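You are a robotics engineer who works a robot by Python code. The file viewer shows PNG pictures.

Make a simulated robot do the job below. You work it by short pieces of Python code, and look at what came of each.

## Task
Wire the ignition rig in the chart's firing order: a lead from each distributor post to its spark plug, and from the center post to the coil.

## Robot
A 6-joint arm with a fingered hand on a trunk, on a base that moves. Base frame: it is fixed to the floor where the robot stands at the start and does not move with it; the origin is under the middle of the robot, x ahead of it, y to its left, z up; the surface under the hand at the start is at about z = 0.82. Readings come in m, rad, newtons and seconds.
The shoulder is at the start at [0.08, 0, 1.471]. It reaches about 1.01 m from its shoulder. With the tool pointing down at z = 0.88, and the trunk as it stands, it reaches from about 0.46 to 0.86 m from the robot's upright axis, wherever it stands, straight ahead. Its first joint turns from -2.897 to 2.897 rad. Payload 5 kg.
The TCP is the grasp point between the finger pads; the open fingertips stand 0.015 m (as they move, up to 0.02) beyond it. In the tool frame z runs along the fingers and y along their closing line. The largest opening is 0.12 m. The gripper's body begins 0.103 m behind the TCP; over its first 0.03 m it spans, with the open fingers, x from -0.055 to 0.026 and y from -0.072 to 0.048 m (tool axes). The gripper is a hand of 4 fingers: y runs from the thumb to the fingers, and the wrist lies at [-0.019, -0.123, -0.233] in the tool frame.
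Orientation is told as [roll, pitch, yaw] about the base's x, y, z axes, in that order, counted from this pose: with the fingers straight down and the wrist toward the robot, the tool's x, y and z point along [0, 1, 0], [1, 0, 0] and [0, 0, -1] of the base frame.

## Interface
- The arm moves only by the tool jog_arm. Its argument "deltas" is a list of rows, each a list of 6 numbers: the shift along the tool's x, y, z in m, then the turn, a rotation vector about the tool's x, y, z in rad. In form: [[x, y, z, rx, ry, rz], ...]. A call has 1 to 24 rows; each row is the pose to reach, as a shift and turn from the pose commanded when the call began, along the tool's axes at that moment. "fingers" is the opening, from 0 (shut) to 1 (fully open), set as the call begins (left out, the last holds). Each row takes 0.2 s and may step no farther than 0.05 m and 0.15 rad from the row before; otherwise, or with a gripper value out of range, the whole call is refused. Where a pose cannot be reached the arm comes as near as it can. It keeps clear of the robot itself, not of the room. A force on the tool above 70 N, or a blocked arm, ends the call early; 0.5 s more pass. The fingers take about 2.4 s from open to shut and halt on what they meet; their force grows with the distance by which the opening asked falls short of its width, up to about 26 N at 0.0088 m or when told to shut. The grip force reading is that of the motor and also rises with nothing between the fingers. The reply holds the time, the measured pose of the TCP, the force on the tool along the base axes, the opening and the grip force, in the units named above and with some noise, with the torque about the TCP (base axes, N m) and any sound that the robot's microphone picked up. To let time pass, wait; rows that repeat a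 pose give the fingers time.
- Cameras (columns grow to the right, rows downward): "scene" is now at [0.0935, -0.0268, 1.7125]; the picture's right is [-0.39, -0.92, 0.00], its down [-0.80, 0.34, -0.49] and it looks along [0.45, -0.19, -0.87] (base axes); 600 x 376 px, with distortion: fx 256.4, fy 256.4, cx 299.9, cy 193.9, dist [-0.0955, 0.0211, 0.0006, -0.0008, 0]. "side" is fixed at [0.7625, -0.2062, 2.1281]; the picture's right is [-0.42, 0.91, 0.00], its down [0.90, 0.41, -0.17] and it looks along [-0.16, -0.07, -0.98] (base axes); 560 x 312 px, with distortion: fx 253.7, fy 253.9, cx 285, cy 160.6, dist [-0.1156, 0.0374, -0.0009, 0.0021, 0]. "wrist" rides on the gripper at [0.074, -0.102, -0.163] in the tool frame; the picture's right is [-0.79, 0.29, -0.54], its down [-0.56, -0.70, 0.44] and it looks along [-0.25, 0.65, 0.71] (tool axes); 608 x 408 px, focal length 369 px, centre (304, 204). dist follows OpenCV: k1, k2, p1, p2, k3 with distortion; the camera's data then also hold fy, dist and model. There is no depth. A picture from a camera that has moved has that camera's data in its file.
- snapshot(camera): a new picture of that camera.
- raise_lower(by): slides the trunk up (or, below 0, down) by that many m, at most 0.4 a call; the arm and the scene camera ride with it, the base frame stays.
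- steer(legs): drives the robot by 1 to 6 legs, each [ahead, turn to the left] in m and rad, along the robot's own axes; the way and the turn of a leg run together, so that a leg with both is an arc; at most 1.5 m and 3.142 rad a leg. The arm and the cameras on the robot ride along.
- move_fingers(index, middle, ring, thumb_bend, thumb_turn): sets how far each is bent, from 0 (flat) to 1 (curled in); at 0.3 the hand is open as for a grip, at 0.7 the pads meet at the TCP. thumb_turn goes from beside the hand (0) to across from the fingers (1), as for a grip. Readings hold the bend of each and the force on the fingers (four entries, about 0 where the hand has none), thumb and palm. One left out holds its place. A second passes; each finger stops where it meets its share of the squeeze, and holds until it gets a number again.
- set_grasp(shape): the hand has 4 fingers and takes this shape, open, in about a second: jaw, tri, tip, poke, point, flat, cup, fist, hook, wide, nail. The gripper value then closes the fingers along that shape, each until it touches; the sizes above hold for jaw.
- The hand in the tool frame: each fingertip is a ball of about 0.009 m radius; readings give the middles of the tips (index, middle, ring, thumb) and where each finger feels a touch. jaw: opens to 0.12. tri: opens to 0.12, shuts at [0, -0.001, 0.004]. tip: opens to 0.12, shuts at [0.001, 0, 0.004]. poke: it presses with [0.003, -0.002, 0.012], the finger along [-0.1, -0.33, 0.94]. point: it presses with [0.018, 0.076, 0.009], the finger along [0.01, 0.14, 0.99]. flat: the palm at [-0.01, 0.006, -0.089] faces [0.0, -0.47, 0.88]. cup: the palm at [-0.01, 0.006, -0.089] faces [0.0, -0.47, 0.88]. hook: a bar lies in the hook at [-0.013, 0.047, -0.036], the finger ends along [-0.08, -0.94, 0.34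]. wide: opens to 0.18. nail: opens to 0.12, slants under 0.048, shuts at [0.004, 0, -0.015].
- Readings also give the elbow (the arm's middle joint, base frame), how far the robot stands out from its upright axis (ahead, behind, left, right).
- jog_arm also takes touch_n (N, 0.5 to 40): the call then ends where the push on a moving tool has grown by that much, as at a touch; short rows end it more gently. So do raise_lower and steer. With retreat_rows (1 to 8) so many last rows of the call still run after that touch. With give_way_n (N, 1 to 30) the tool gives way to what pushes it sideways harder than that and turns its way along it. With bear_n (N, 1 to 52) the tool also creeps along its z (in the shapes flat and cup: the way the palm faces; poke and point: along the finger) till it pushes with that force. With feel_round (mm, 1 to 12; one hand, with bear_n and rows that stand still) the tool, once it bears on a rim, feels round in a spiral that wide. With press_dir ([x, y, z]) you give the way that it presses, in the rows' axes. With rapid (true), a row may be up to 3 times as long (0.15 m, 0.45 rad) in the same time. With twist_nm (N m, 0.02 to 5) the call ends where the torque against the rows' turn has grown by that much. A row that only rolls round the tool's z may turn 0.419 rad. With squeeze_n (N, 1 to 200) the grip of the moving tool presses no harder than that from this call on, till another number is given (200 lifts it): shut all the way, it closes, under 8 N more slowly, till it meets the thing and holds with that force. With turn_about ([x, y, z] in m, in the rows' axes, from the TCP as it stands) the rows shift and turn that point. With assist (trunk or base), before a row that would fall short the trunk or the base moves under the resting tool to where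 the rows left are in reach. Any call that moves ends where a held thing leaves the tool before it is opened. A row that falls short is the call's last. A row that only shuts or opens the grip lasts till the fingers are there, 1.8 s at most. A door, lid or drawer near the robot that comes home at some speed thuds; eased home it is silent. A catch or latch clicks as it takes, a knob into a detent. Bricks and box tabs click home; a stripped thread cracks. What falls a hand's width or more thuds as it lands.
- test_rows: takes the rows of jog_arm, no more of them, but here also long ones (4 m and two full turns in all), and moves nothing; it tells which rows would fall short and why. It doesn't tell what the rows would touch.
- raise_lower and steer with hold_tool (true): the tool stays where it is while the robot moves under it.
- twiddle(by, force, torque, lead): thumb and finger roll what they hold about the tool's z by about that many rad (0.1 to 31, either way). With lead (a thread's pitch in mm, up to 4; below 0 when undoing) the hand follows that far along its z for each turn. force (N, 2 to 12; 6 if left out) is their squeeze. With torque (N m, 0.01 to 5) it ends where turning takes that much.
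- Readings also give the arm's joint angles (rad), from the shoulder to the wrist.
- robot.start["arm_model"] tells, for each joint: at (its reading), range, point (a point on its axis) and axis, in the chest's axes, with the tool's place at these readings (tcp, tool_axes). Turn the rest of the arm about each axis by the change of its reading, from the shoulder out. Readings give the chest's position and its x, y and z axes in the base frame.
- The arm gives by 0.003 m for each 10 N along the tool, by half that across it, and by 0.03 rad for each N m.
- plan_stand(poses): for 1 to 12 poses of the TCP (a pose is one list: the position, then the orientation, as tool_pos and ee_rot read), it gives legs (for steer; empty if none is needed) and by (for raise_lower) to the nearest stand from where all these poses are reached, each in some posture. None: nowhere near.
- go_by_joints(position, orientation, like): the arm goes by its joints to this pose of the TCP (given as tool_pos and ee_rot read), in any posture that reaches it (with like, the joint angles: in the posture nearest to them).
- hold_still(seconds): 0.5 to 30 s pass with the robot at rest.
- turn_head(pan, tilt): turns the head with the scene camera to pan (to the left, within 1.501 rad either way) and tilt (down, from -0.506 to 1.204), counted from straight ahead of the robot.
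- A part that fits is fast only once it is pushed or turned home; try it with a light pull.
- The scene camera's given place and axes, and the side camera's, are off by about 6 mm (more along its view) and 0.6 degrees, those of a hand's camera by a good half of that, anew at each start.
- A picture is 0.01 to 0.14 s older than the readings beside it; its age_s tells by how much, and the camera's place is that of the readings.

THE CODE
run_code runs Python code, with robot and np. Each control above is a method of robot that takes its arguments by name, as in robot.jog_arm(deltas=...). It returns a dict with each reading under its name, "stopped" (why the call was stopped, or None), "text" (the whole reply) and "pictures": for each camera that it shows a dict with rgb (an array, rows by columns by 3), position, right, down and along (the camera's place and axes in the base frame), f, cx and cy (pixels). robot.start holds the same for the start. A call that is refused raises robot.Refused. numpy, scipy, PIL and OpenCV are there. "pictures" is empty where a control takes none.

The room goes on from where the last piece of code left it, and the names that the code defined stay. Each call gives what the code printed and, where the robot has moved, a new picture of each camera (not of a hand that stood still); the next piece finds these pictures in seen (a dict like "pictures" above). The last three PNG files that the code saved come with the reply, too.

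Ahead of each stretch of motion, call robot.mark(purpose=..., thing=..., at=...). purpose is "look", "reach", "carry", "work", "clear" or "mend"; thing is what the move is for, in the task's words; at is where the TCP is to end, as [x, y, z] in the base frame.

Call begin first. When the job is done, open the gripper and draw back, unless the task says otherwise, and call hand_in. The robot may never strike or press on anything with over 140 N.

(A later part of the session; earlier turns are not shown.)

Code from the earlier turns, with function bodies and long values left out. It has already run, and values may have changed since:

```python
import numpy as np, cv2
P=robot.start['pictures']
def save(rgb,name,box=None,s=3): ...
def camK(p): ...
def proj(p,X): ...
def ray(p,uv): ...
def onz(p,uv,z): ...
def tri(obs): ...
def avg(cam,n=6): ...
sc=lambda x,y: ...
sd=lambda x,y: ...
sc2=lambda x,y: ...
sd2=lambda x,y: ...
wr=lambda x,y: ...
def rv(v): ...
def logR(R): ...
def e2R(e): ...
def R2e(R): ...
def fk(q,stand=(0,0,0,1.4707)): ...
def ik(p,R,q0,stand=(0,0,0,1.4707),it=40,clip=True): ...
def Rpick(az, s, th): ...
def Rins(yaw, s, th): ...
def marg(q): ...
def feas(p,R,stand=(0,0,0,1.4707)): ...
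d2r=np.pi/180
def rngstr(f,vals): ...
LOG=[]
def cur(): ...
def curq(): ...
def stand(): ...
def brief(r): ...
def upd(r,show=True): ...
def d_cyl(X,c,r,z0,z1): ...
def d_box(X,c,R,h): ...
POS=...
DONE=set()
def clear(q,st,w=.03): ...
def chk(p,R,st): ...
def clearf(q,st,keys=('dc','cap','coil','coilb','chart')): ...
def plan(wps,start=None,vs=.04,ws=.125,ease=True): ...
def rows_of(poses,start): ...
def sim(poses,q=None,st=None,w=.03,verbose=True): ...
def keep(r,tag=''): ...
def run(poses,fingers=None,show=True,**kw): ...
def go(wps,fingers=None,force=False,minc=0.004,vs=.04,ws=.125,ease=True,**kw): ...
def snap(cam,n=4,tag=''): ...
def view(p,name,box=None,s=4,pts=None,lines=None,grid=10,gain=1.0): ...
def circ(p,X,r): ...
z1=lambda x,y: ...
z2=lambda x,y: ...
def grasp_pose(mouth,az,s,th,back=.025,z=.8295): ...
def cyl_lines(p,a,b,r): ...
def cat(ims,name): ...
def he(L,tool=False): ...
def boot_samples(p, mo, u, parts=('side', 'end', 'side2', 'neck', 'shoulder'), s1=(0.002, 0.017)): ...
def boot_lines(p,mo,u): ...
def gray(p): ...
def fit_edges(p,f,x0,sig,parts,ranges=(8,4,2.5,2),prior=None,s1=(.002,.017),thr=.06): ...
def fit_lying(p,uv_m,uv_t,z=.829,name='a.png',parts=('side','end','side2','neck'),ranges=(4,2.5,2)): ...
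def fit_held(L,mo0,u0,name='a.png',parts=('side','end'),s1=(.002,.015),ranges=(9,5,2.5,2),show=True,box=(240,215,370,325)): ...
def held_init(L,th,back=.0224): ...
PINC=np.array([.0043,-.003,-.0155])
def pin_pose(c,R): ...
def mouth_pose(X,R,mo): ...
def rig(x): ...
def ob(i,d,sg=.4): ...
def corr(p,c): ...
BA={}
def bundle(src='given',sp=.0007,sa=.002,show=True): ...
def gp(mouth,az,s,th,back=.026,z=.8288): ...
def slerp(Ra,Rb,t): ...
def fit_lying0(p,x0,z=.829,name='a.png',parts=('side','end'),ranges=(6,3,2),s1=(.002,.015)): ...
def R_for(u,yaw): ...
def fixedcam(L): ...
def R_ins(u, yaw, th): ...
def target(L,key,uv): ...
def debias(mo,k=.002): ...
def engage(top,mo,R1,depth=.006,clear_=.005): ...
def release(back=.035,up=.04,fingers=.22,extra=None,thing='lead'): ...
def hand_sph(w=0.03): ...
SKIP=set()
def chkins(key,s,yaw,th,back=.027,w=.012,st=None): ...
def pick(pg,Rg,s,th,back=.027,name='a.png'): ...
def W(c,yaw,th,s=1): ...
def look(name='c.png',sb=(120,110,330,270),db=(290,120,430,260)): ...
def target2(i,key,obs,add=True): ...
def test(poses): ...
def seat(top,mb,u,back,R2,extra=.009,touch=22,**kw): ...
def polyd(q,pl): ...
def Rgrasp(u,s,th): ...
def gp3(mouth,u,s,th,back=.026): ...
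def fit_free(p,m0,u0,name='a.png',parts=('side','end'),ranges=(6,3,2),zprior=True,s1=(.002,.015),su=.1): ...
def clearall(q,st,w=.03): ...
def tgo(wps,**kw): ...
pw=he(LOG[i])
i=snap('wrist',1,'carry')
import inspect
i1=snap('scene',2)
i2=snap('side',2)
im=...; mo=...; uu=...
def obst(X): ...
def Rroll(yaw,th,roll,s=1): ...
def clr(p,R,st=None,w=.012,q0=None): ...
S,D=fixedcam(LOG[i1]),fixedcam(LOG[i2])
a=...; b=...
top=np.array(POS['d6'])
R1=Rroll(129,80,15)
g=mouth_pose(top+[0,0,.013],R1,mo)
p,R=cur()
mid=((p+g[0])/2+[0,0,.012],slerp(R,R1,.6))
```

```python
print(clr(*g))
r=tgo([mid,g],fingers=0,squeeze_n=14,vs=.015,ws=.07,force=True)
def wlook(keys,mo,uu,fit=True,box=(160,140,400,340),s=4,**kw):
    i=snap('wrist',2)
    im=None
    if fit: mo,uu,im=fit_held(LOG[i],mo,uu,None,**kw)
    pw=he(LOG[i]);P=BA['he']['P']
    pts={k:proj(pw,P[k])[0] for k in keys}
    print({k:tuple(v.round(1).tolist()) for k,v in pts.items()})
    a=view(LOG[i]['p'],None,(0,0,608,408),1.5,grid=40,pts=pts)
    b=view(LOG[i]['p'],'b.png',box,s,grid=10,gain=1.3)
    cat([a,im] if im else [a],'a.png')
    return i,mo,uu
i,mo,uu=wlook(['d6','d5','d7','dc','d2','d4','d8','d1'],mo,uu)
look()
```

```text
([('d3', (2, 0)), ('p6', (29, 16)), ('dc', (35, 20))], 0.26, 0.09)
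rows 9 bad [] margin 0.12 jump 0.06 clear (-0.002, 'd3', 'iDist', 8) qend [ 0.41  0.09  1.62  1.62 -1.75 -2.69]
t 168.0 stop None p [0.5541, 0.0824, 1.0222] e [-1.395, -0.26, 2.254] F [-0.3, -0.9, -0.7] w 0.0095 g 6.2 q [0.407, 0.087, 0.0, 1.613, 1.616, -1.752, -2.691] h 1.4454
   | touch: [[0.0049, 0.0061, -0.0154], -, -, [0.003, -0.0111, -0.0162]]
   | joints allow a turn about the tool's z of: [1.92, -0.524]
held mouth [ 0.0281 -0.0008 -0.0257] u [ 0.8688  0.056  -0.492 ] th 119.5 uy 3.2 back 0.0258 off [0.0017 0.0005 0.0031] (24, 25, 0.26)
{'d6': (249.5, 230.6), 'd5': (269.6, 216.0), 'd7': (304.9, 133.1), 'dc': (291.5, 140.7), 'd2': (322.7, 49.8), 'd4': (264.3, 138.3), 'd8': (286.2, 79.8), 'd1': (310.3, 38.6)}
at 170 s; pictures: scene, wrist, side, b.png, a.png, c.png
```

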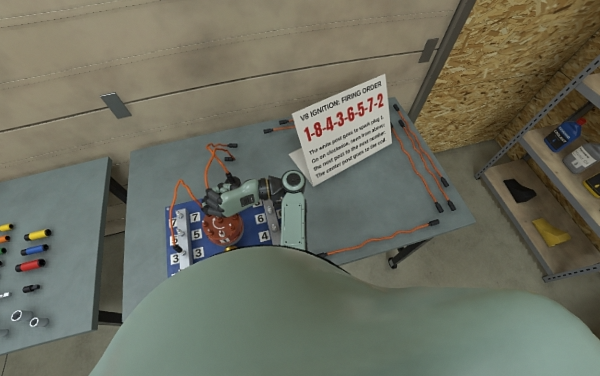

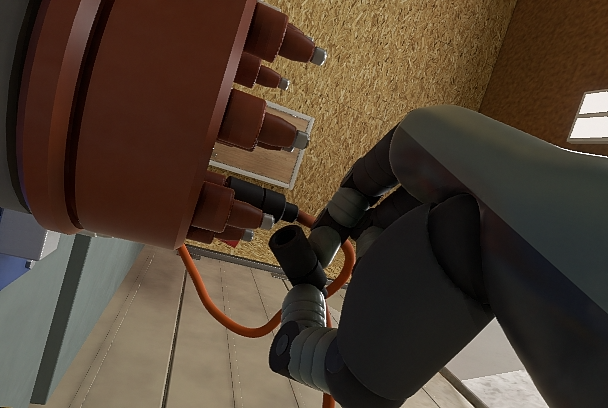

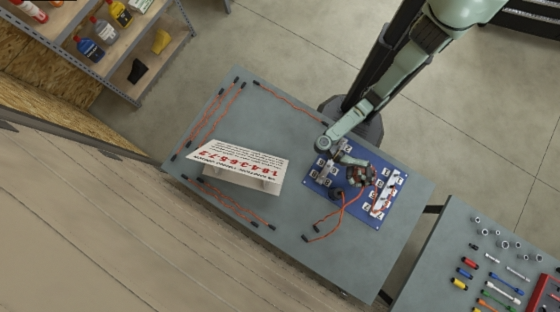

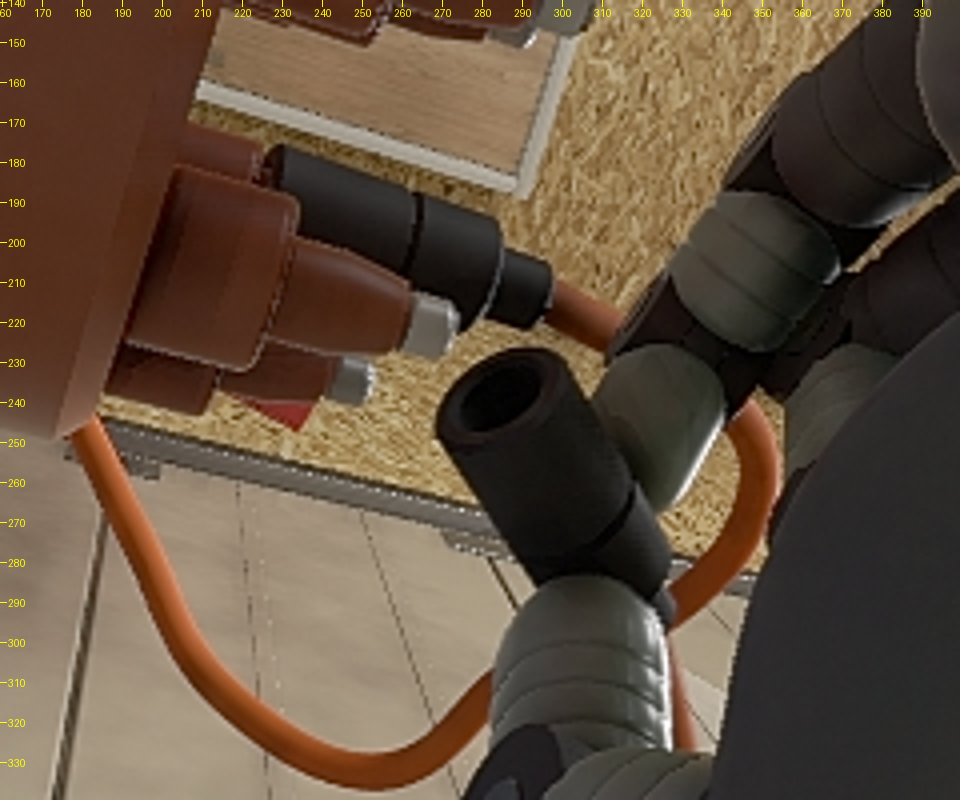

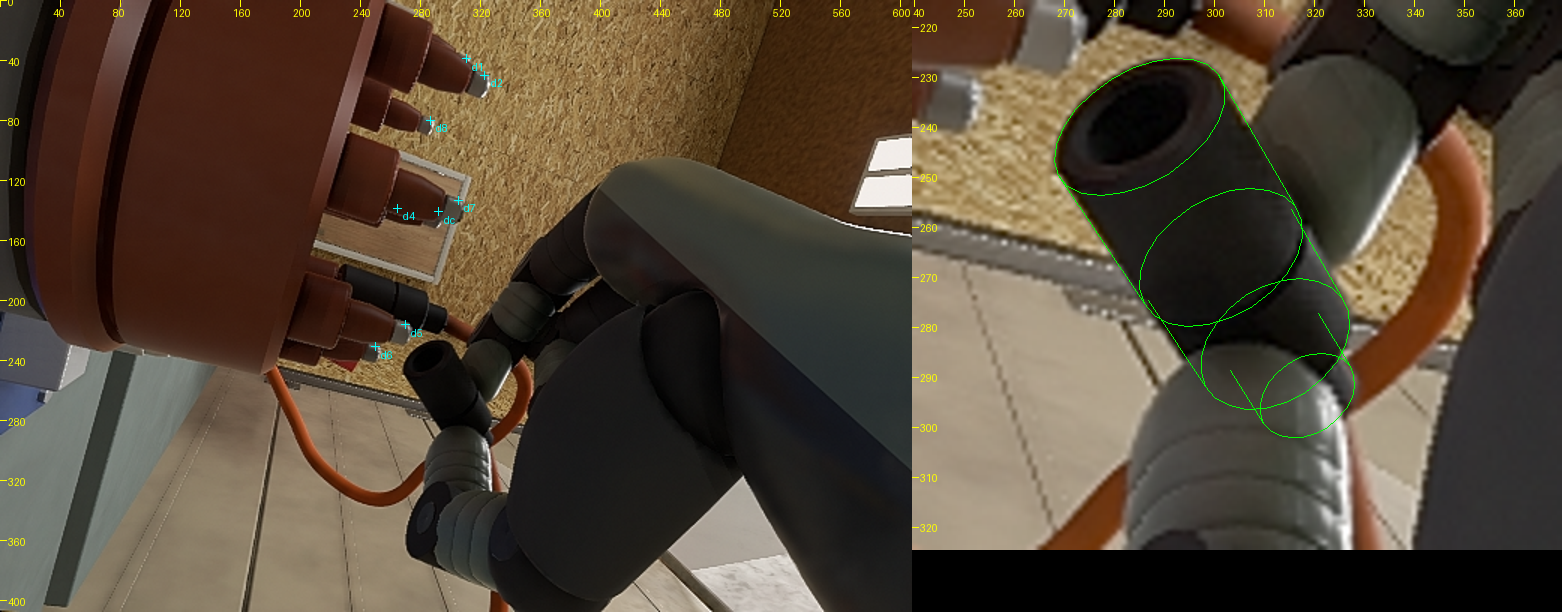

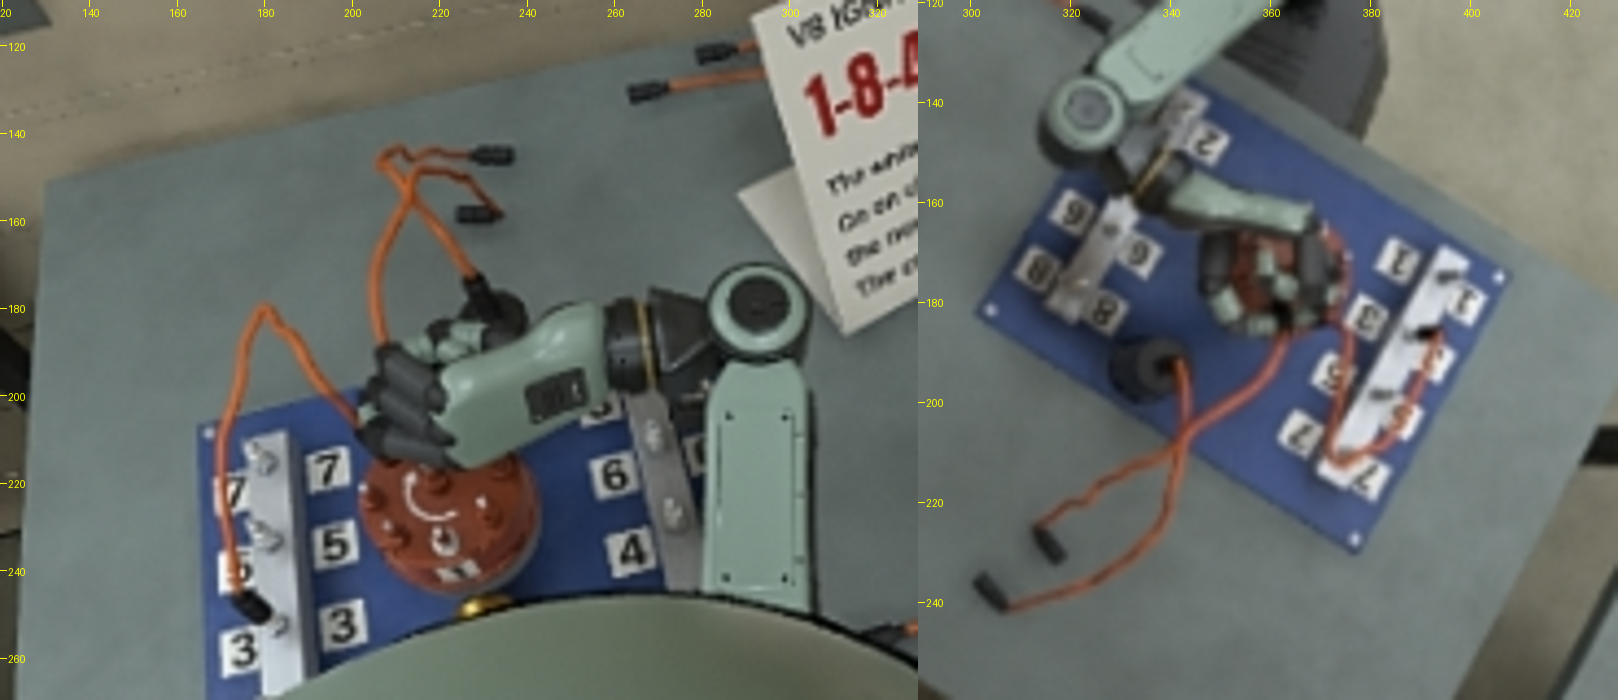

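```python
def tips_view(i,keys,r=16,s=10,name='a.png',off=(0,0),gain=1.3):
    pw=he(LOG[i]);P=BA['he']['P'];ims=[]
    for k in keys:
        c=proj(pw,P[k])[0];x,y=int(round(c[0]+off[0])),int(round(c[1]+off[1]))
        ims.append(view(LOG[i]['p'],None,(x-r,y-r,x+r,y+r),s,pts={k:c},grid=5,gain=gain))
    cat(ims,name)
tips_view(i,['d6','d5','d7','d2','d8'],off=(0,4))
```

```text
at 170 s; pictures: a.png
```

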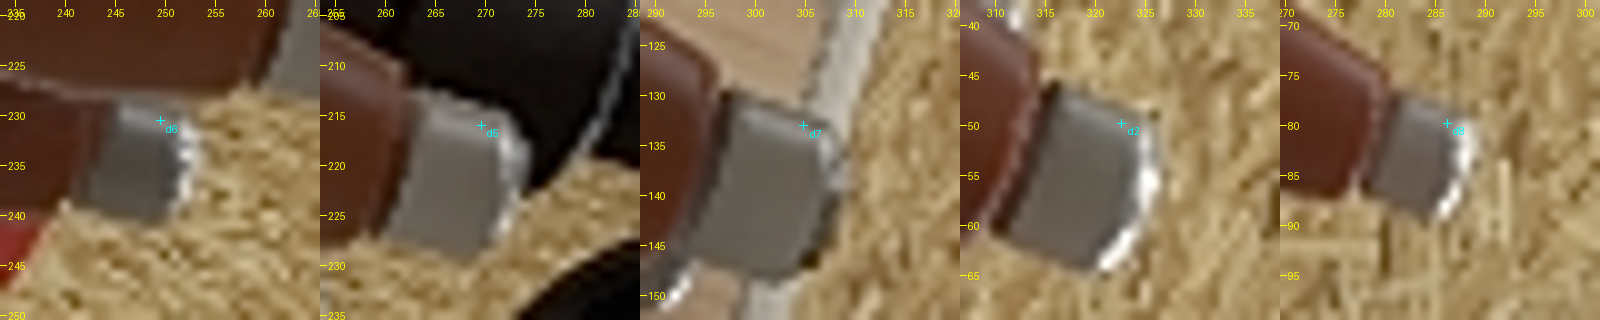

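```python
top=target2(i,'d6',{'d6':(247.5,234.7),'d5':(267.3,221.0),'d7':(300.8,139.7),'d2':(318.8,55.7),'d8':(283.6,83.3)})
mb=debias(mo,.0015);back=.0258
def hook_path(top,mb,uu,back,R1,R2,d0=.004,d1=.0105,n=7,lat=True):
    b=R1@uu;al=np.arccos(-b[2]);f=-b*[1,1,0];f/=np.linalg.norm(f);Z=np.array([0,0,1.])
    k=min(1,np.sin(al)/.67)
    A=[mouth_pose(top+f*x*k+Z*z,R1,mb) for x,z in [(.005,.0085),(.004,.0045),(.002,.001),(.0005,-.0015),(-.0007,-d0)]]
    cp=mb-back*uu;B=[]
    for t in np.linspace(0,1,n+1)[1:]:
        a=al*(1-t);d=d0+(d1-d0)*t
        B.append(mouth_pose(top-Z*d-f*.001*k*(1-t)+back*(np.sin(a)*f+np.cos(a)*Z),slerp(R1,R2,t),cp))
    print('tilt',round(al/d2r),'az',round(np.arctan2(f[1],f[0])/d2r))
    return A,B
R2=Rroll(129,64,3)
A,B=hook_path(top,mb,uu,back,R1,R2)
for g in A[::2]+B: print(clr(*g))
```

```text
pnp res 0.5 shift [ 0.0024  0.0005 -0.0002]
tilt 43 az 17
([('d3', (-6, 0)), ('p6', (17, 16)), ('d7', (28, 10))], 0.28, 0.1)
([('d3', (-4, 0)), ('p6', (13, 16)), ('d7', (21, 10))], 0.26, 0.1)
([('d3', (-3, 0)), ('p6', (11, 16)), ('d7', (17, 10))], 0.25, 0.09)
([('d3', (-2, 0)), ('dc', (20, 20)), ('p6', (21, 16))], 0.26, 0.09)
([('d3', (0, 0)), ('dc', (19, 20)), ('d7', (25, 10))], 0.25, 0.09)
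([('d3', (1, 18)), ('dc', (19, 20)), ('d2', (28, 2))], 0.23, 0.09)
([('d3', (2, 18)), ('dc', (18, 20)), ('d4', (30, 0))], 0.22, 0.09)
([('d3', (3, 18)), ('dc', (17, 20)), ('d4', (29, 0))], 0.21, 0.09)
([('d3', (3, 18)), ('dc', (16, 0)), ('d5', (27, 19))], 0.19, 0.09)
([('d3', (4, 22)), ('dc', (13, 0)), ('d5', (25, 19))], 0.17, 0.09)
at 170 s; pictures: none, as the robot has not moved
```

```python
res=[]
import io,contextlib
for yaw in (129,135,140):
    for th in (74,78,82,86):
        for roll in (15,20,25,30):
            R=Rroll(yaw,th,roll)
            with contextlib.redirect_stdout(io.StringIO()):
                A,B=hook_path(top,mb,uu,back,R,R2)
            cs=[clr(*g) for g in (A[2],A[4])]
            if None in cs: continue
            res.append((min(c[0][0][1][0] for c in cs),yaw,th,roll,round(np.arccos(-(R@uu)[2])/d2r),cs[0][0][:2],cs[1][0][:2],cs[1][1]))
for x in sorted(res,key=lambda x:-x[0])[:12]:print(x)
```

```text
(3, 129, 82, 30, 49, [('d3', (3, 0)), ('p6', (6, 16))], [('d3', (3, 0)), ('p4', (4, 16))], 0.28)
(2, 129, 78, 30, 52, [('d3', (2, 0)), ('p6', (6, 16))], [('d3', (2, 0)), ('p6', (8, 16))], 0.26)
(1, 129, 74, 30, 55, [('d3', (1, 0)), ('p6', (9, 16))], [('d3', (1, 0)), ('p6', (9, 16))], 0.24)
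(1, 129, 86, 25, 43, [('d3', (1, 0)), ('p6', (2, 16))], [('p6', (2, 16)), ('d3', (2, 0))], 0.23)
(1, 140, 82, 15, 41, [('d3', (1, 0)), ('p6', (7, 16))], [('d3', (2, 18)), ('p6', (4, 16))], 0.1)
(0, 129, 82, 25, 46, [('d3', (0, 0)), ('p6', (4, 16))], [('d3', (1, 0)), ('p6', (6, 16))], 0.28)
(0, 140, 74, 25, 52, [('d3', (0, 0)), ('p6', (9, 16))], [('d3', (2, 0)), ('p6', (6, 16))], 0.08)
(0, 140, 78, 15, 45, [('d3', (0, 0)), ('p6', (17, 16))], [('d3', (1, 18)), ('p6', (13, 16))], 0.09)
(0, 140, 78, 20, 47, [('d3', (0, 0)), ('p6', (8, 16))], [('d3', (2, 0)), ('p6', (4, 16))], 0.09)
(-1, 129, 78, 25, 49, [('d3', (-1, 0)), ('p6', (7, 16))], [('d3', (0, 0)), ('p6', (8, 16))], 0.26)
(-1, 129, 86, 20, 40, [('d3', (-1, 0)), ('p6', (1, 16))], [('d3', (0, 0)), ('p6', (3, 16))], 0.19)
(-1, 129, 86, 30, 46, [('p4', (2, 16)), ('p6', (4, 16))], [('p4', (-1, 16)), ('railR', (4, 16))], 0.27)
at 170 s; pictures: none, as the robot has not moved
```

```python
R1b=Rroll(139,81,15);R2=Rroll(133,64,4)
A,B=hook_path(top,mb,uu,back,R1b,R2)
pre=plan([A[0]],vs=.006,ws=.06,ease=False)
poses=pre+A[1:]+B
print(robot.test_rows(deltas=rows_of(poses,cur()))['text'].split('\n')[0])
robot.mark(purpose='work',thing='lead for plug 6: press boot onto its distributor post',at=B[-1][0].tolist())
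r=run(poses,touch_n=6)
i,_,_=wlook(['d6','d5','d7','dc','d2'],mo,uu,fit=False)
print(r['fingertips'])
```

```text
tilt 42 az 27
every row is in reach
t 175.9 stop None p [0.5391, 0.0829, 1.0002] e [-1.116, -0.072, 2.32] F [4.0, 1.8, 1.4] w 0.0059 g 13.5 q [0.358, 0.133, 0.0, 1.74, 1.333, -1.895, -2.578] h 1.4455
   | touch: [[0.0069, 0.0051, -0.0116], -, -, [0.0044, -0.0101, -0.0147]]
   | joints allow a turn about the tool's z of: [1.745, -0.524]
{'d6': (272.5, 262.3), 'd5': (272.1, 240.0), 'd7': (289.9, 160.9), 'dc': (307.3, 178.5), 'd2': (311.7, 93.3)}
[[0.0061, 0.0101, -0.0147], [-0.0114, -0.0032, -0.0686], [-0.0337, -0.0043, -0.0784], [0.0023, -0.0162, -0.0172]]
at 176 s; pictures: scene, wrist, side, b.png, a.png
```

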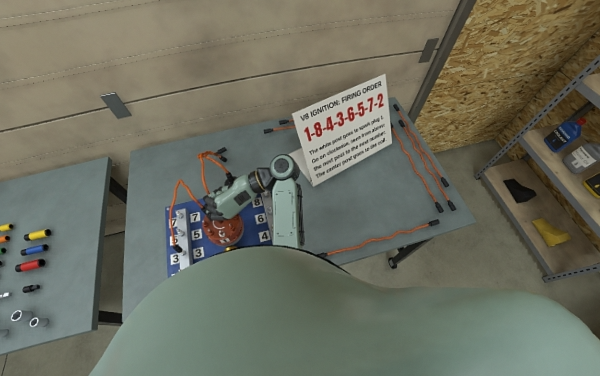

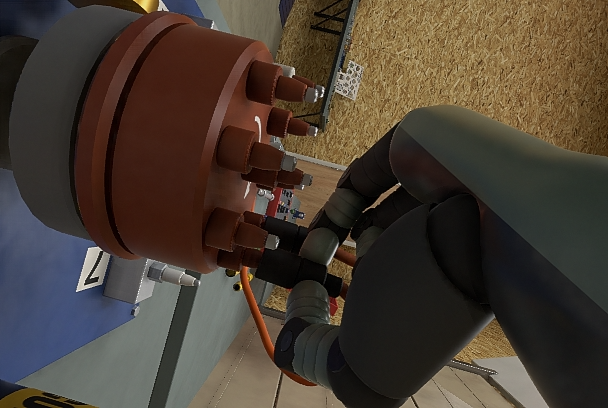

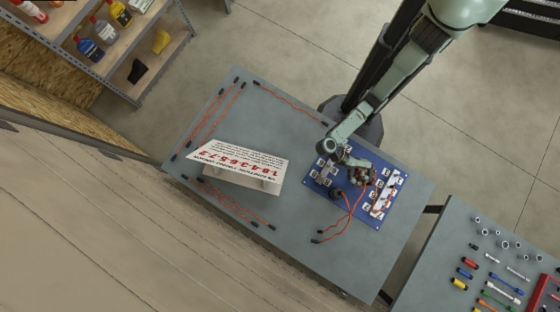

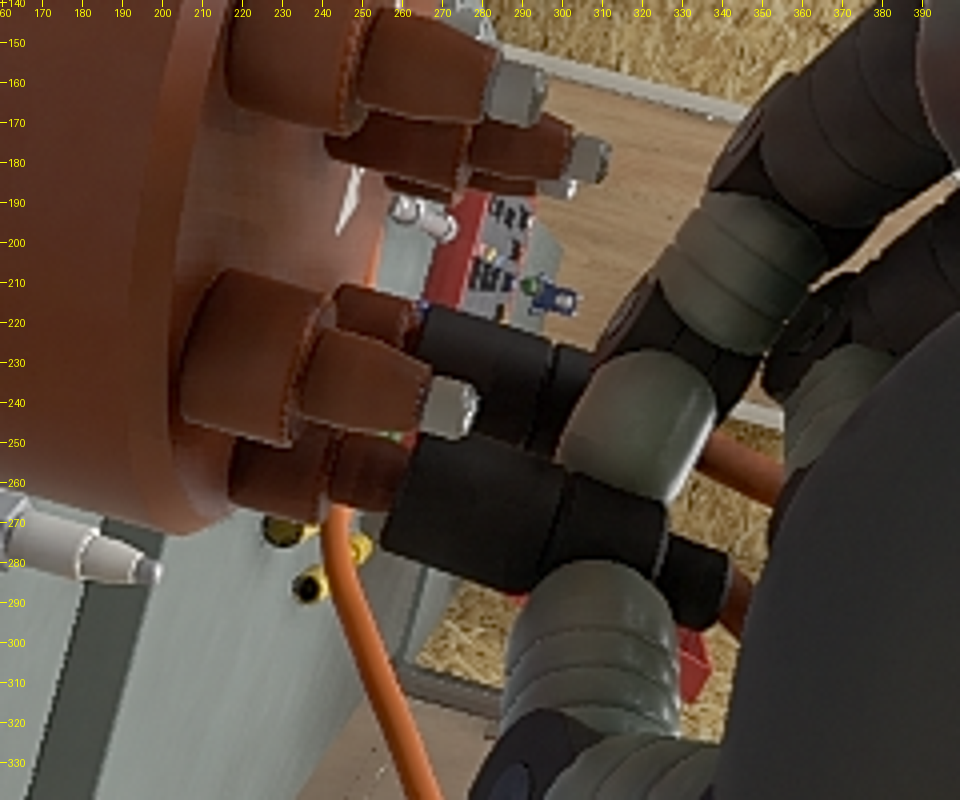

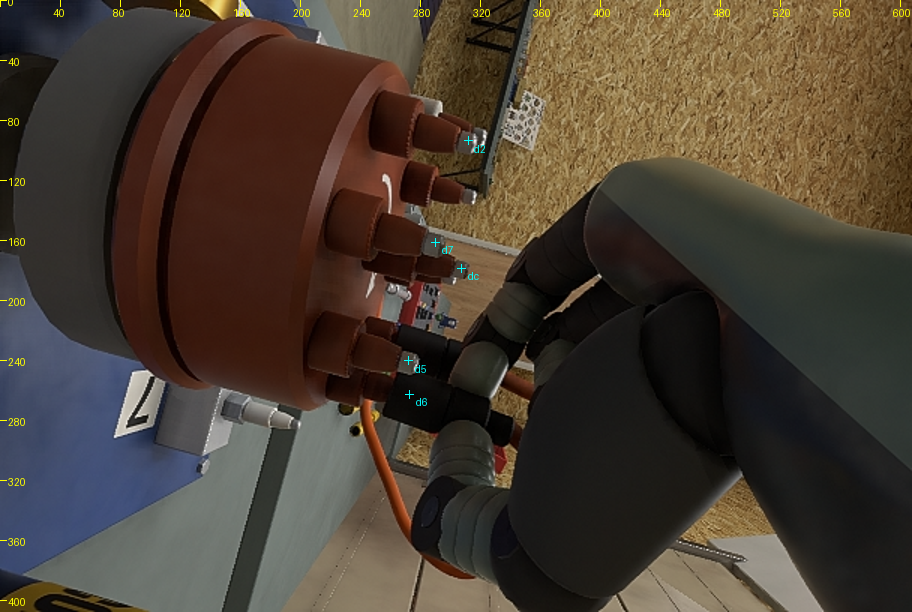

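```python
p,R=cur();t=np.array(r['fingertips']);cp=(t[0]+t[3])/2
c=p+R@cp;print('pinch',c,'top',top,c-top)
c1=np.r_[top[:2],c[2]]
dxy=c1-c;print(dxy)
poses=[(p+dxy*k,R) for k in (.5,1)]+[(p+dxy-[0,0,z],R) for z in np.linspace(0,.017,6)[1:]]
print(clr(*poses[1]),clr(*poses[-2]))
r=run(poses,touch_n=22,fingers=0,squeeze_n=17)
print(r['text'][-300:])
i,_,_=wlook(['d6','d5','d7','dc','d2'],mo,uu,fit=False)
```

```text
pinch [0.5295 0.0695 1.0032] top [0.5306 0.0694 0.9847] [-0.0011  0.0001  0.0185]
[ 0.0011 -0.0001  0.    ]
([('d3', (4, 22)), ('dc', (13, 0)), ('d5', (27, 19))], 0.11, 0.14) ([('dc', (3, 20)), ('d3', (4, 22)), ('d1', (21, 1))], 0.12, 0.13)
t 177.8 stop None p [0.5385, 0.0829, 0.9886] e [-1.118, -0.066, 2.32] F [1.8, 1.6, 17.5] w 0.0067 g 17.4 q [0.358, 0.129, 0.0, 1.707, 1.321, -1.887, -2.616] h 1.4463
   | touch: [[0.0051, 0.0068, -0.0141], -, -, [0.0026, -0.0103, -0.0157]]
   | joints allow a turn about the tool's z of: [1.92, -0.524]
   | heard: snap
.524]
trunk travel left (down, up): [-0.725, 0.115]
robot x, y, heading: [0.0014, 0.0025, -0.001]
stands out: [0.57, 0.296, 0.338, 0.338]
chest position: [-0.0021, -0.0002, 1.4463]
chest axes: [[1.0, 0.0, 0.0012], [0.0, 1.0, 0.0001], [-0.0012, -0.0001, 1.0]]
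head pan, tilt: [-0.4, 1.059]
heard: snap
{'d6': (294.3, 269.4), 'd5': (298.3, 248.4), 'd7': (318.9, 170.0), 'dc': (329.5, 185.5), 'd2': (338.5, 101.5)}
at 178 s; pictures: scene, wrist, side, b.png, a.png
```

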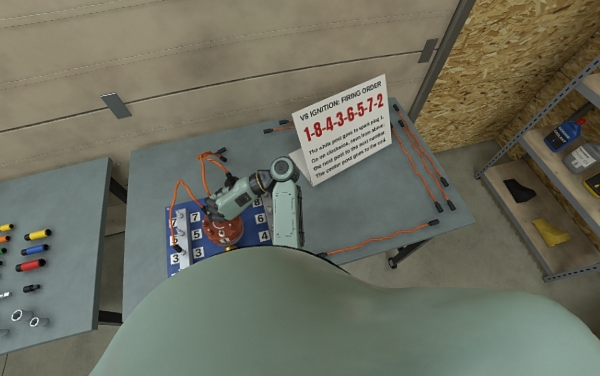

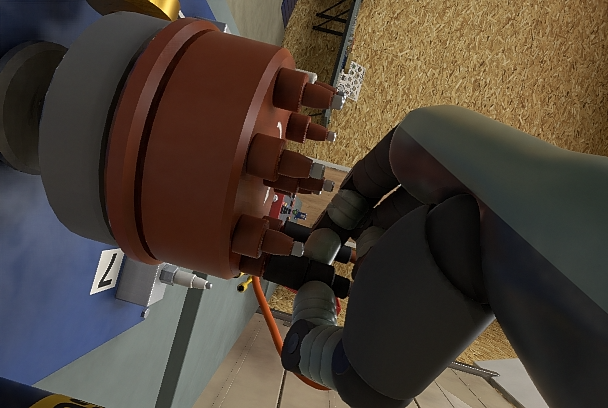

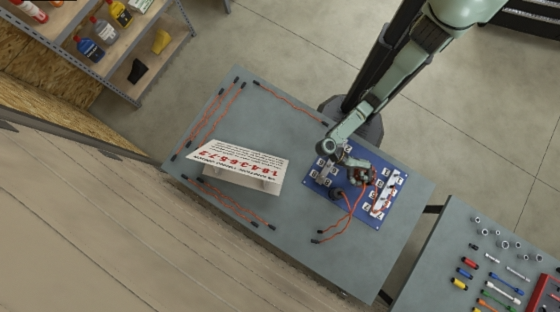

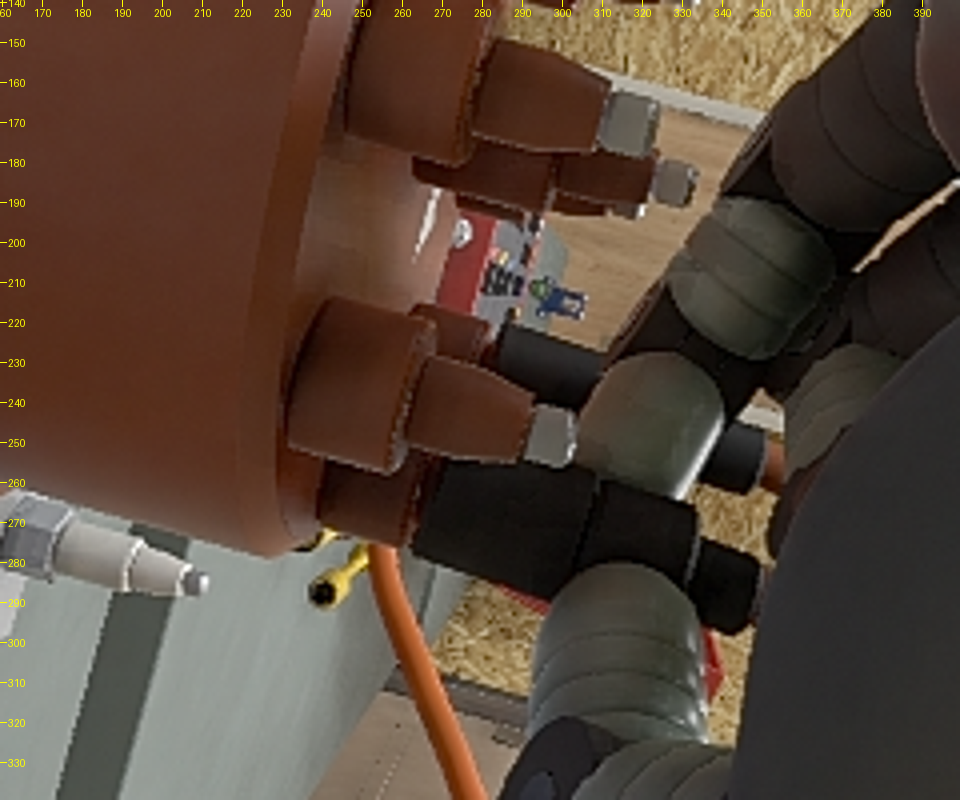

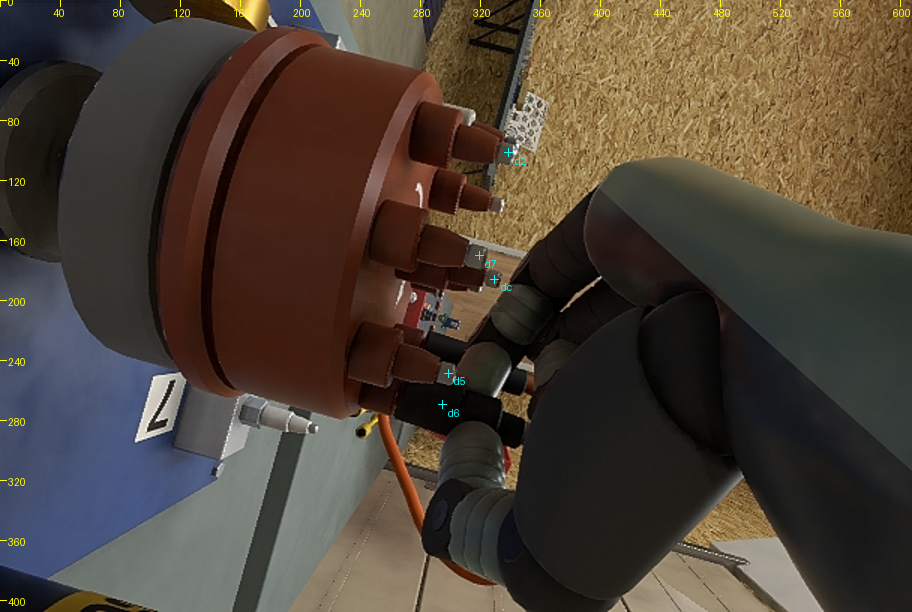

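```python
DONE.add('d6');SKIP.clear()
i1=snap('scene',3);i2=snap('side',3)
a=view(LOG[i1]['p'],None,(190,130,250,200),11,grid=10,gain=1.3);b=view(LOG[i2]['p'],None,(295,175,375,252),10,grid=10,gain=1.3);cat([a,b],'a.png')
```

```text
at 178 s; pictures: a.png
```

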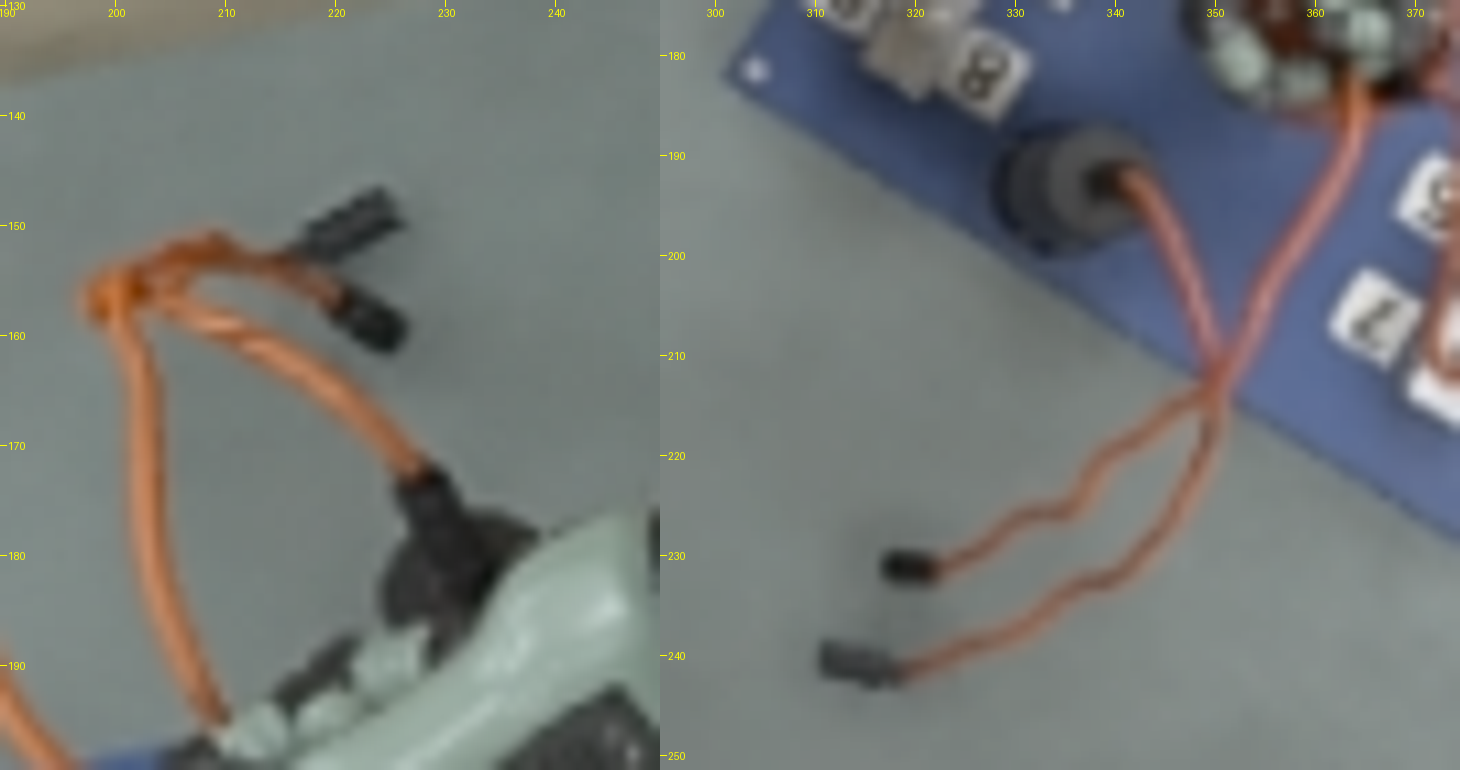

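```python
S,D=fixedcam(LOG[i1]),fixedcam(LOG[i2])
for n,a,b in [('C neck',(219.8,156.3),(322,231.3)),('C mouth',(225.5,160),(317,231)),('B neck',(215.8,152.3),(318.5,241.7)),('B mouth',(225,148),(310.7,240.3)),('cross',(200.5,156),(350,213)),('C k1',(209,151.8),(335,225.5)),('B k',(198,156.5),(345,228))]:
    print(n,*tri([(S,a),(D,b)]))
for j in range(len(LOG)-1,len(LOG)-8,-1): print(j,LOG[j]['cam'],LOG[j]['t'])
view(LOG[i]['p'],'a.png',(200,220,420,408),4,grid=20,gain=1.3)
```

```text
C neck [0.8074 0.0156 0.8665] [0.0012161210099238995, 0.0012161210099238466]
C mouth [0.8181 0.0003 0.8204] [0.0014639210226737554, 0.0014639210226737292]
B neck [0.8624 0.0267 0.8352] [0.002288340507990882, 0.002288340507990899]
B mouth [ 0.8719 -0.0134  0.8328] [2.9804380843872106e-05, 2.9804380843851394e-05]
cross [0.683  0.0635 1.041 ] [0.0013027892425822455, 0.0013027892425821269]
C k1 [0.7565 0.0413 0.9669] [0.0013049472061648713, 0.0013049472061649316]
B k [0.7482 0.0841 0.9717] [0.0004917125797254787, 0.0004917125797255264]
101 side 177.8
100 scene 177.8
99 wrist 177.8
98 wrist 175.9
97 side 168.0
96 scene 168.0
95 wrist 168.0
at 178 s; pictures: a.png
```

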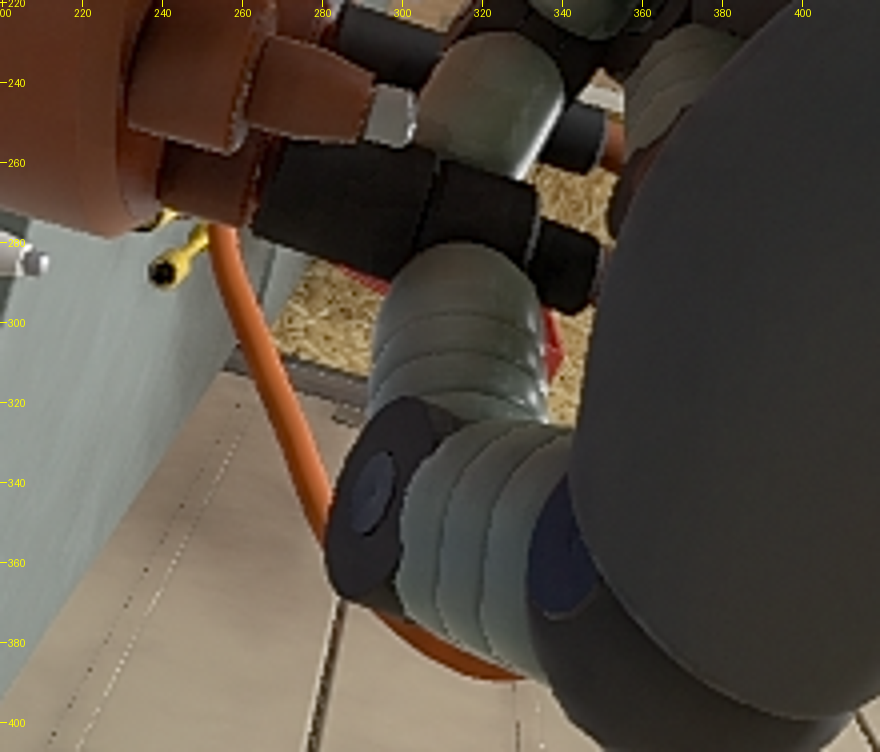

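```python
CORDS={'A':[(0.519,0.103,1.01),(0.525,0.11,1.045),(0.55,0.14,1.06),(0.60,0.18,1.04),(0.62,0.21,1.0),(0.58,0.235,0.97),(0.53,0.24,0.955),(0.47,0.235,0.94)],
'B':[(0.6115,0.002,1.0),(0.625,0.012,1.04),(0.683,0.0635,1.037),(0.748,0.084,0.97),(0.81,0.06,0.89),(0.862,0.027,0.835)],
'C':[(0.529,0.069,1.01),(0.545,0.072,1.06),(0.60,0.072,1.085),(0.683,0.0635,1.045),(0.7565,0.0413,0.967),(0.79,0.025,0.90)]}
def d_poly(X,P):
    P=np.array(P);d=np.full(len(X),9.)
    for a,b in zip(P[:-1],P[1:]):
        t=np.clip((X-a)@(b-a)/((b-a)@(b-a)),0,1);d=np.minimum(d,np.linalg.norm(X-a-t[:,None]*(b-a),axis=1))
    return d
_obst1=obst
def obst(X):
    o=_obst1(X)
    for k,P in CORDS.items():
        if 'c'+k not in SKIP:o['c'+k]=d_poly(X,P)-.004
    return o
def Rax(b,yaw,th,s=1):
    # boot direction b (world) sits at angle th in the tool's xz plane; tool y as near as can be to azimuth yaw
    b=np.array(b)/np.linalg.norm(b);Y=np.array([np.cos(yaw*d2r),np.sin(yaw*d2r),0]);Y=Y-b*(Y@b);Y/=np.linalg.norm(Y)
    m=np.array([s*np.sin(th*d2r),0,np.cos(th*d2r)]);y=np.array([0,1.,0])
    return np.c_[b,Y,np.cross(b,Y)]@np.c_[m,y,np.cross(m,y)].T
mC=np.array([.817,.002,.8245]);bC=np.array([.0105,-.015,-.040]);bC/=np.linalg.norm(bC)
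cC=mC-.026*bC;print(cC)
for yaw in (70,85,100,115):
    for th in (50,60,70):
        print(yaw,th,clr(*pin_pose(cC,Rax(bC,yaw,th)),w=.03))
SKIP.add('p6')
for yaw in (60,75,90,105,120,135):
    for th in (50,60,70):
        print('p6',yaw,th,clr(*pin_pose(np.array(POS['p6'])+[0,0,.009],Rroll(yaw,th,0))))
SKIP.clear()
```

```text
[0.8108 0.0109 0.8481]
70 50 ([('coil', (-49, 15)), ('coilb', (-47, 15)), ('cB', (-25, 15))], 0.63, 0.4)
70 60 ([('coilb', (-52, 15)), ('cap', (-39, 26)), ('coil', (-35, 15))], 0.78, 0.4)
70 70 ([('coilb', (-44, 14)), ('table', (-41, 16)), ('cap', (-39, 26))], 0.56, 0.45)
85 50 ([('coil', (-34, 15)), ('cB', (-26, 15)), ('coilb', (-25, 15))], 0.34, 0.43)
85 60 ([('coilb', (-39, 15)), ('coil', (-22, 15)), ('board', (-6, 16))], 0.81, 0.42)
85 70 None
100 50 ([('cC', (-6, 8)), ('table', (6, 0)), ('coil', (8, 15))], 0.16, 0.53)
100 60 ([('table', (2, 20)), ('cC', (2, 7)), ('coilb', (6, 15))], 0.73, 0.52)
100 70 ([('p8', (-11, 15)), ('table', (-4, 1)), ('board', (3, 16))], 0.54, 0.56)
115 50 None
115 60 ([('cC', (0, 7)), ('table', (3, 20)), ('cB', (19, 7))], 0.42, 0.72)
115 70 None
p6 60 50 ([('cap', (15, 1)), ('d7', (32, 2)), ('d5', (38, 1))], 0.5, -0.3)
p6 60 60 ([('cap', (13, 1)), ('d7', (31, 1)), ('p4', (32, 4))], 0.53, -0.37)
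p6 60 70 ([('cap', (12, 1)), ('p4', (23, 5)), ('railR', (26, 16))], 0.43, -0.41)
p6 75 50 ([('cap', (16, 1)), ('d7', (31, 1)), ('railR', (41, 22))], 0.57, -0.21)
p6 75 60 ([('cap', (15, 1)), ('d7', (30, 1)), ('railR', (41, 22))], 0.52, -0.27)
p6 75 70 ([('cap', (15, 1)), ('d7', (29, 1)), ('p4', (30, 5))], 0.24, -0.32)
p6 90 50 ([('cap', (24, 1)), ('d7', (38, 1)), ('railR', (41, 22))], 0.44, -0.1)
p6 90 60 ([('cap', (24, 1)), ('p4', (35, 2)), ('d7', (38, 1))], 0.38, -0.15)
p6 90 70 ([('p4', (23, 10)), ('cap', (25, 1)), ('p2', (39, 10))], 0.16, -0.18)
p6 105 50 ([('cap', (37, 1)), ('p4', (39, 20)), ('railR', (41, 22))], 0.21, 0.02)
p6 105 60 ([('p4', (31, 2)), ('cap', (38, 1)), ('railR', (41, 22))], 0.27, -0.01)
p6 105 70 ([('p4', (20, 2)), ('p2', (40, 10)), ('cap', (40, 1))], 0.08, -0.04)
p6 120 50 ([('p4', (27, 1)), ('railR', (41, 22)), ('p8', (50, 19))], 0.02, 0.15)
p6 120 60 ([('p4', (21, 1)), ('railR', (41, 22)), ('p8', (50, 19))], 0.05, 0.12)
p6 120 70 ([('p4', (15, 1)), ('railR', (41, 22)), ('p2', (50, 2))], 0.07, 0.11)
p6 135 50 None
p6 135 60 None
p6 135 70 None
at 178 s; pictures: none, as the robot has not moved
```

```python
def body(q,st,w):
    P,RR,pts,_=fk(q,st);H=hand_sph(w)
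    H=np.vstack([H,[[.0055,w/2+.0054,-.0137,.009],[.003,-w/2-.0115,-.0168,.009]]])
    X=np.vstack([P+H[:,:3]@RR.T,[pts[4]+(pts[3]-pts[4])*t for t in np.linspace(.15,1,8)],[pts[2]],[pts[2]+(pts[1]-pts[2])*t for t in(.25,.5,.75)]]);rad=np.r_[H[:,3],[.045]*8,.058,[.06]*3]
    return X,rad
def pchk(wps,w=.03,q=None,st=None,start=None,n=6,poses=None,**kw):
    poses=poses or plan(wps,start=start,**kw);q=curq() if q is None else q;st=st or stand();best={};bad=[];mm=9;jump=0;q2=9
    for i,(p,R) in enumerate(poses):
        qn,e=ik(p,R,q,st);jump=max(jump,np.abs(qn-q).max());q=qn;mm=min(mm,marg(q));q2=min(q2,q[1])
        if e>1e-3:bad.append(i)
        X,rad=body(q,st,w)
        for k,v in obst(X).items():
            d=v-rad;j=int(d.argmin())
            if k not in best or d[j]*1000<best[k][0]:best[k]=(round(float(d[j])*1000),j,i)
    print('rows',len(poses),'bad',bad,'marg',round(mm,2),'jump',round(jump,2),'q2min',round(q2,2),sorted(best.items(),key=lambda kv:kv[1][0])[:n],'qend',q.round(2))
    return q
def WR(c,yaw,th,roll=0,s=1): return pin_pose(c,Rroll(yaw,th,roll,s))
p,R=cur();c0=p+R@PINC
Rg=Rroll(104,56,-12)
f=np.array([np.cos(14*d2r),np.sin(14*d2r),0])
pre=pin_pose(cC-.032*f+[0,0,.016],Rg)
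b=np.array([np.cos(228*d2r),np.sin(228*d2r),0])
rel=[(p+[0,0,.0015],R),(p+[0,0,.003],R),(p+.004*b+[0,0,.007],R)]
wps=[WR(c0+.028*b+[0,0,.024],131,63,4),WR((.505,-.02,1.04),116,58),WR((.56,-.085,1.035),100,55),WR((.675,-.085,.985),96,54),WR((.745,-.035,.91),101,55,-7),pre]
poses=rel+plan(wps,start=rel[-1])
SKIP.add('d6');pchk(None,poses=poses,w=.026,n=9);SKIP.clear()
print(clr(*pin_pose(cC,Rg),w=.03))
```

```text
rows 18 bad [] marg 0.08 jump 0.15 q2min 0.07 [('d3', (-1, 22, 0)), ('cC', (0, 7, 17)), ('dc', (7, 0, 0)), ('coilb', (11, 10, 14)), ('cA', (11, 22, 1)), ('coil', (19, 1, 11)), ('d4', (19, 0, 0)), ('d8', (21, 20, 0)), ('d5', (21, 23, 3))] qend [ 0.21  0.55  0.87  0.98 -1.1  -2.81]
([('cC', (-5, 7)), ('table', (14, 22)), ('cB', (15, 7))], 0.01, 0.72)
at 178 s; pictures: none, as the robot has not moved
```

```python
for h in (1.446,1.40):
    st=stand();st=tuple(st[:3])+(h,)
    for yaw,th,roll in [(104,56,-12),(100,58,-12),(102,60,-12),(102,58,-18),(100,56,-18),(102,62,-15)]:
        g=pin_pose(cC,Rroll(yaw,th,roll));q=feas(*g,st)
        print(h,yaw,th,roll,None if q is None else q.round(2),clr(*g,st=st,w=.03))
print(stand())
```

```text
1.446 104 56 -12 [ 0.19  0.72  0.49  1.08 -0.97 -2.99] ([('cC', (-5, 7)), ('table', (14, 22)), ('cB', (15, 7))], 0.01, 0.72)
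1.446 100 58 -12 [ 0.18  0.65  0.62  1.08 -0.93 -2.93] ([('cC', (-5, 7)), ('table', (14, 0)), ('cB', (14, 9))], 0.07, 0.65)
1.446 102 60 -12 None None
1.446 102 58 -18 [ 0.16  0.62  0.69  0.97 -0.92 -2.91] ([('cC', (-6, 8)), ('table', (9, 0)), ('cB', (11, 7))], 0.09, 0.62)
1.446 100 56 -18 [ 0.15  0.61  0.73  0.91 -0.91 -2.81] ([('cC', (-9, 8)), ('cB', (8, 9)), ('table', (10, 0))], 0.19, 0.61)
1.446 102 62 -15 None None
1.4 104 56 -12 [ 0.19  0.63  0.81  0.96 -1.09 -2.77] ([('cC', (-5, 7)), ('table', (14, 22)), ('cB', (15, 7))], 0.24, 0.63)
1.4 100 58 -12 [ 0.18  0.58  0.88  0.97 -1.03 -2.73] ([('cC', (-5, 7)), ('table', (14, 0)), ('cB', (14, 9))], 0.27, 0.58)
1.4 102 60 -12 [ 0.19  0.59  0.85  1.02 -1.04 -2.82] ([('cC', (-7, 7)), ('table', (14, 0)), ('cB', (16, 7))], 0.18, 0.59)
1.4 102 58 -18 [ 0.16  0.57  0.93  0.87 -1.03 -2.74] ([('cC', (-6, 8)), ('table', (9, 0)), ('cB', (11, 7))], 0.26, 0.57)
1.4 100 56 -18 [ 0.15  0.56  0.96  0.82 -1.02 -2.65] ([('cC', (-9, 8)), ('cB', (8, 9)), ('table', (10, 0))], 0.36, 0.56)
1.4 102 62 -15 [ 0.19  0.57  0.89  1.   -1.02 -2.86] ([('cC', (-6, 7)), ('table', (11, 0)), ('cB', (15, 7))], 0.15, 0.57)
(-0.0021, -0.0002, np.float64(0.0), 1.4463)
at 178 s; pictures: none, as the robot has not moved
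```

```python
Rg=Rroll(101,56,-16);f=np.array([np.cos(11*d2r),np.sin(11*d2r),0])
pre=pin_pose(cC-.04*f+[0,0,.012],Rg)
robot.mark(purpose='clear',thing='lead for plug 6 on its distributor post',at=wps[0][0].tolist())
poses=rel+plan([wps[0]],start=rel[-1],vs=.018,ease=False)
r=run(poses,fingers=.16)
robot.mark(purpose='reach',thing='free boot of the lead for plug 6',at=pin_pose(cC,Rg)[0].tolist())
wp2=wps[1:4]+[WR((.735,-.04,.905),99,55,-9),pre]
pchk(wp2)
r=tgo(wp2,fingers=.28,force=True)
i=snap('wrist',2);view(LOG[i]['p'],'a.png',(0,0,608,408),2,grid=40,pts={'m':proj(he(LOG[i]),mC)[0],'c':proj(he(LOG[i]),cC)[0]})
i1,i2=look(sb=(170,120,290,240),db=(290,140,400,250))
```

```text
t 179.4 stop None p [0.521, 0.0612, 1.0068] e [-1.099, -0.072, 2.29] F [-0.4, -0.5, -0.9] w 0.0224 g 0.0 q [0.419, 0.101, 0.0, 1.805, 1.344, -1.939, -2.539] h 1.4458
   | joints allow a turn about the tool's z of: [1.745, -0.175]
rows 14 bad [] marg 0.07 jump 0.14 q2min 0.07 [('coilb', (1, 10, 10)), ('cC', (8, 7, 13)), ('coil', (14, 10, 10)), ('cB', (21, 1, 7)), ('table', (23, 22, 13)), ('d6', (24, 22, 0))] qend [ 0.19  0.46  1.02  0.88 -1.05 -2.71]
rows 14 bad [] margin 0.07 jump 0.14 clear (0.001, 'coilb', 'palm2', 10) qend [ 0.19  0.46  1.02  0.88 -1.05 -2.71]
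t 182.8 stop None p [0.7869, 0.0059, 0.8533] e [-0.976, 0.273, 1.761] F [0.3, -0.9, -0.7] w 0.0333 g 0.0 q [0.192, 0.468, 0.0, 1.005, 0.887, -1.047, -2.717] h 1.4458
   | joints allow a turn about the tool's z of: [1.745, -0.873]
at 183 s; pictures: scene, wrist, side, a.png, c.png
```

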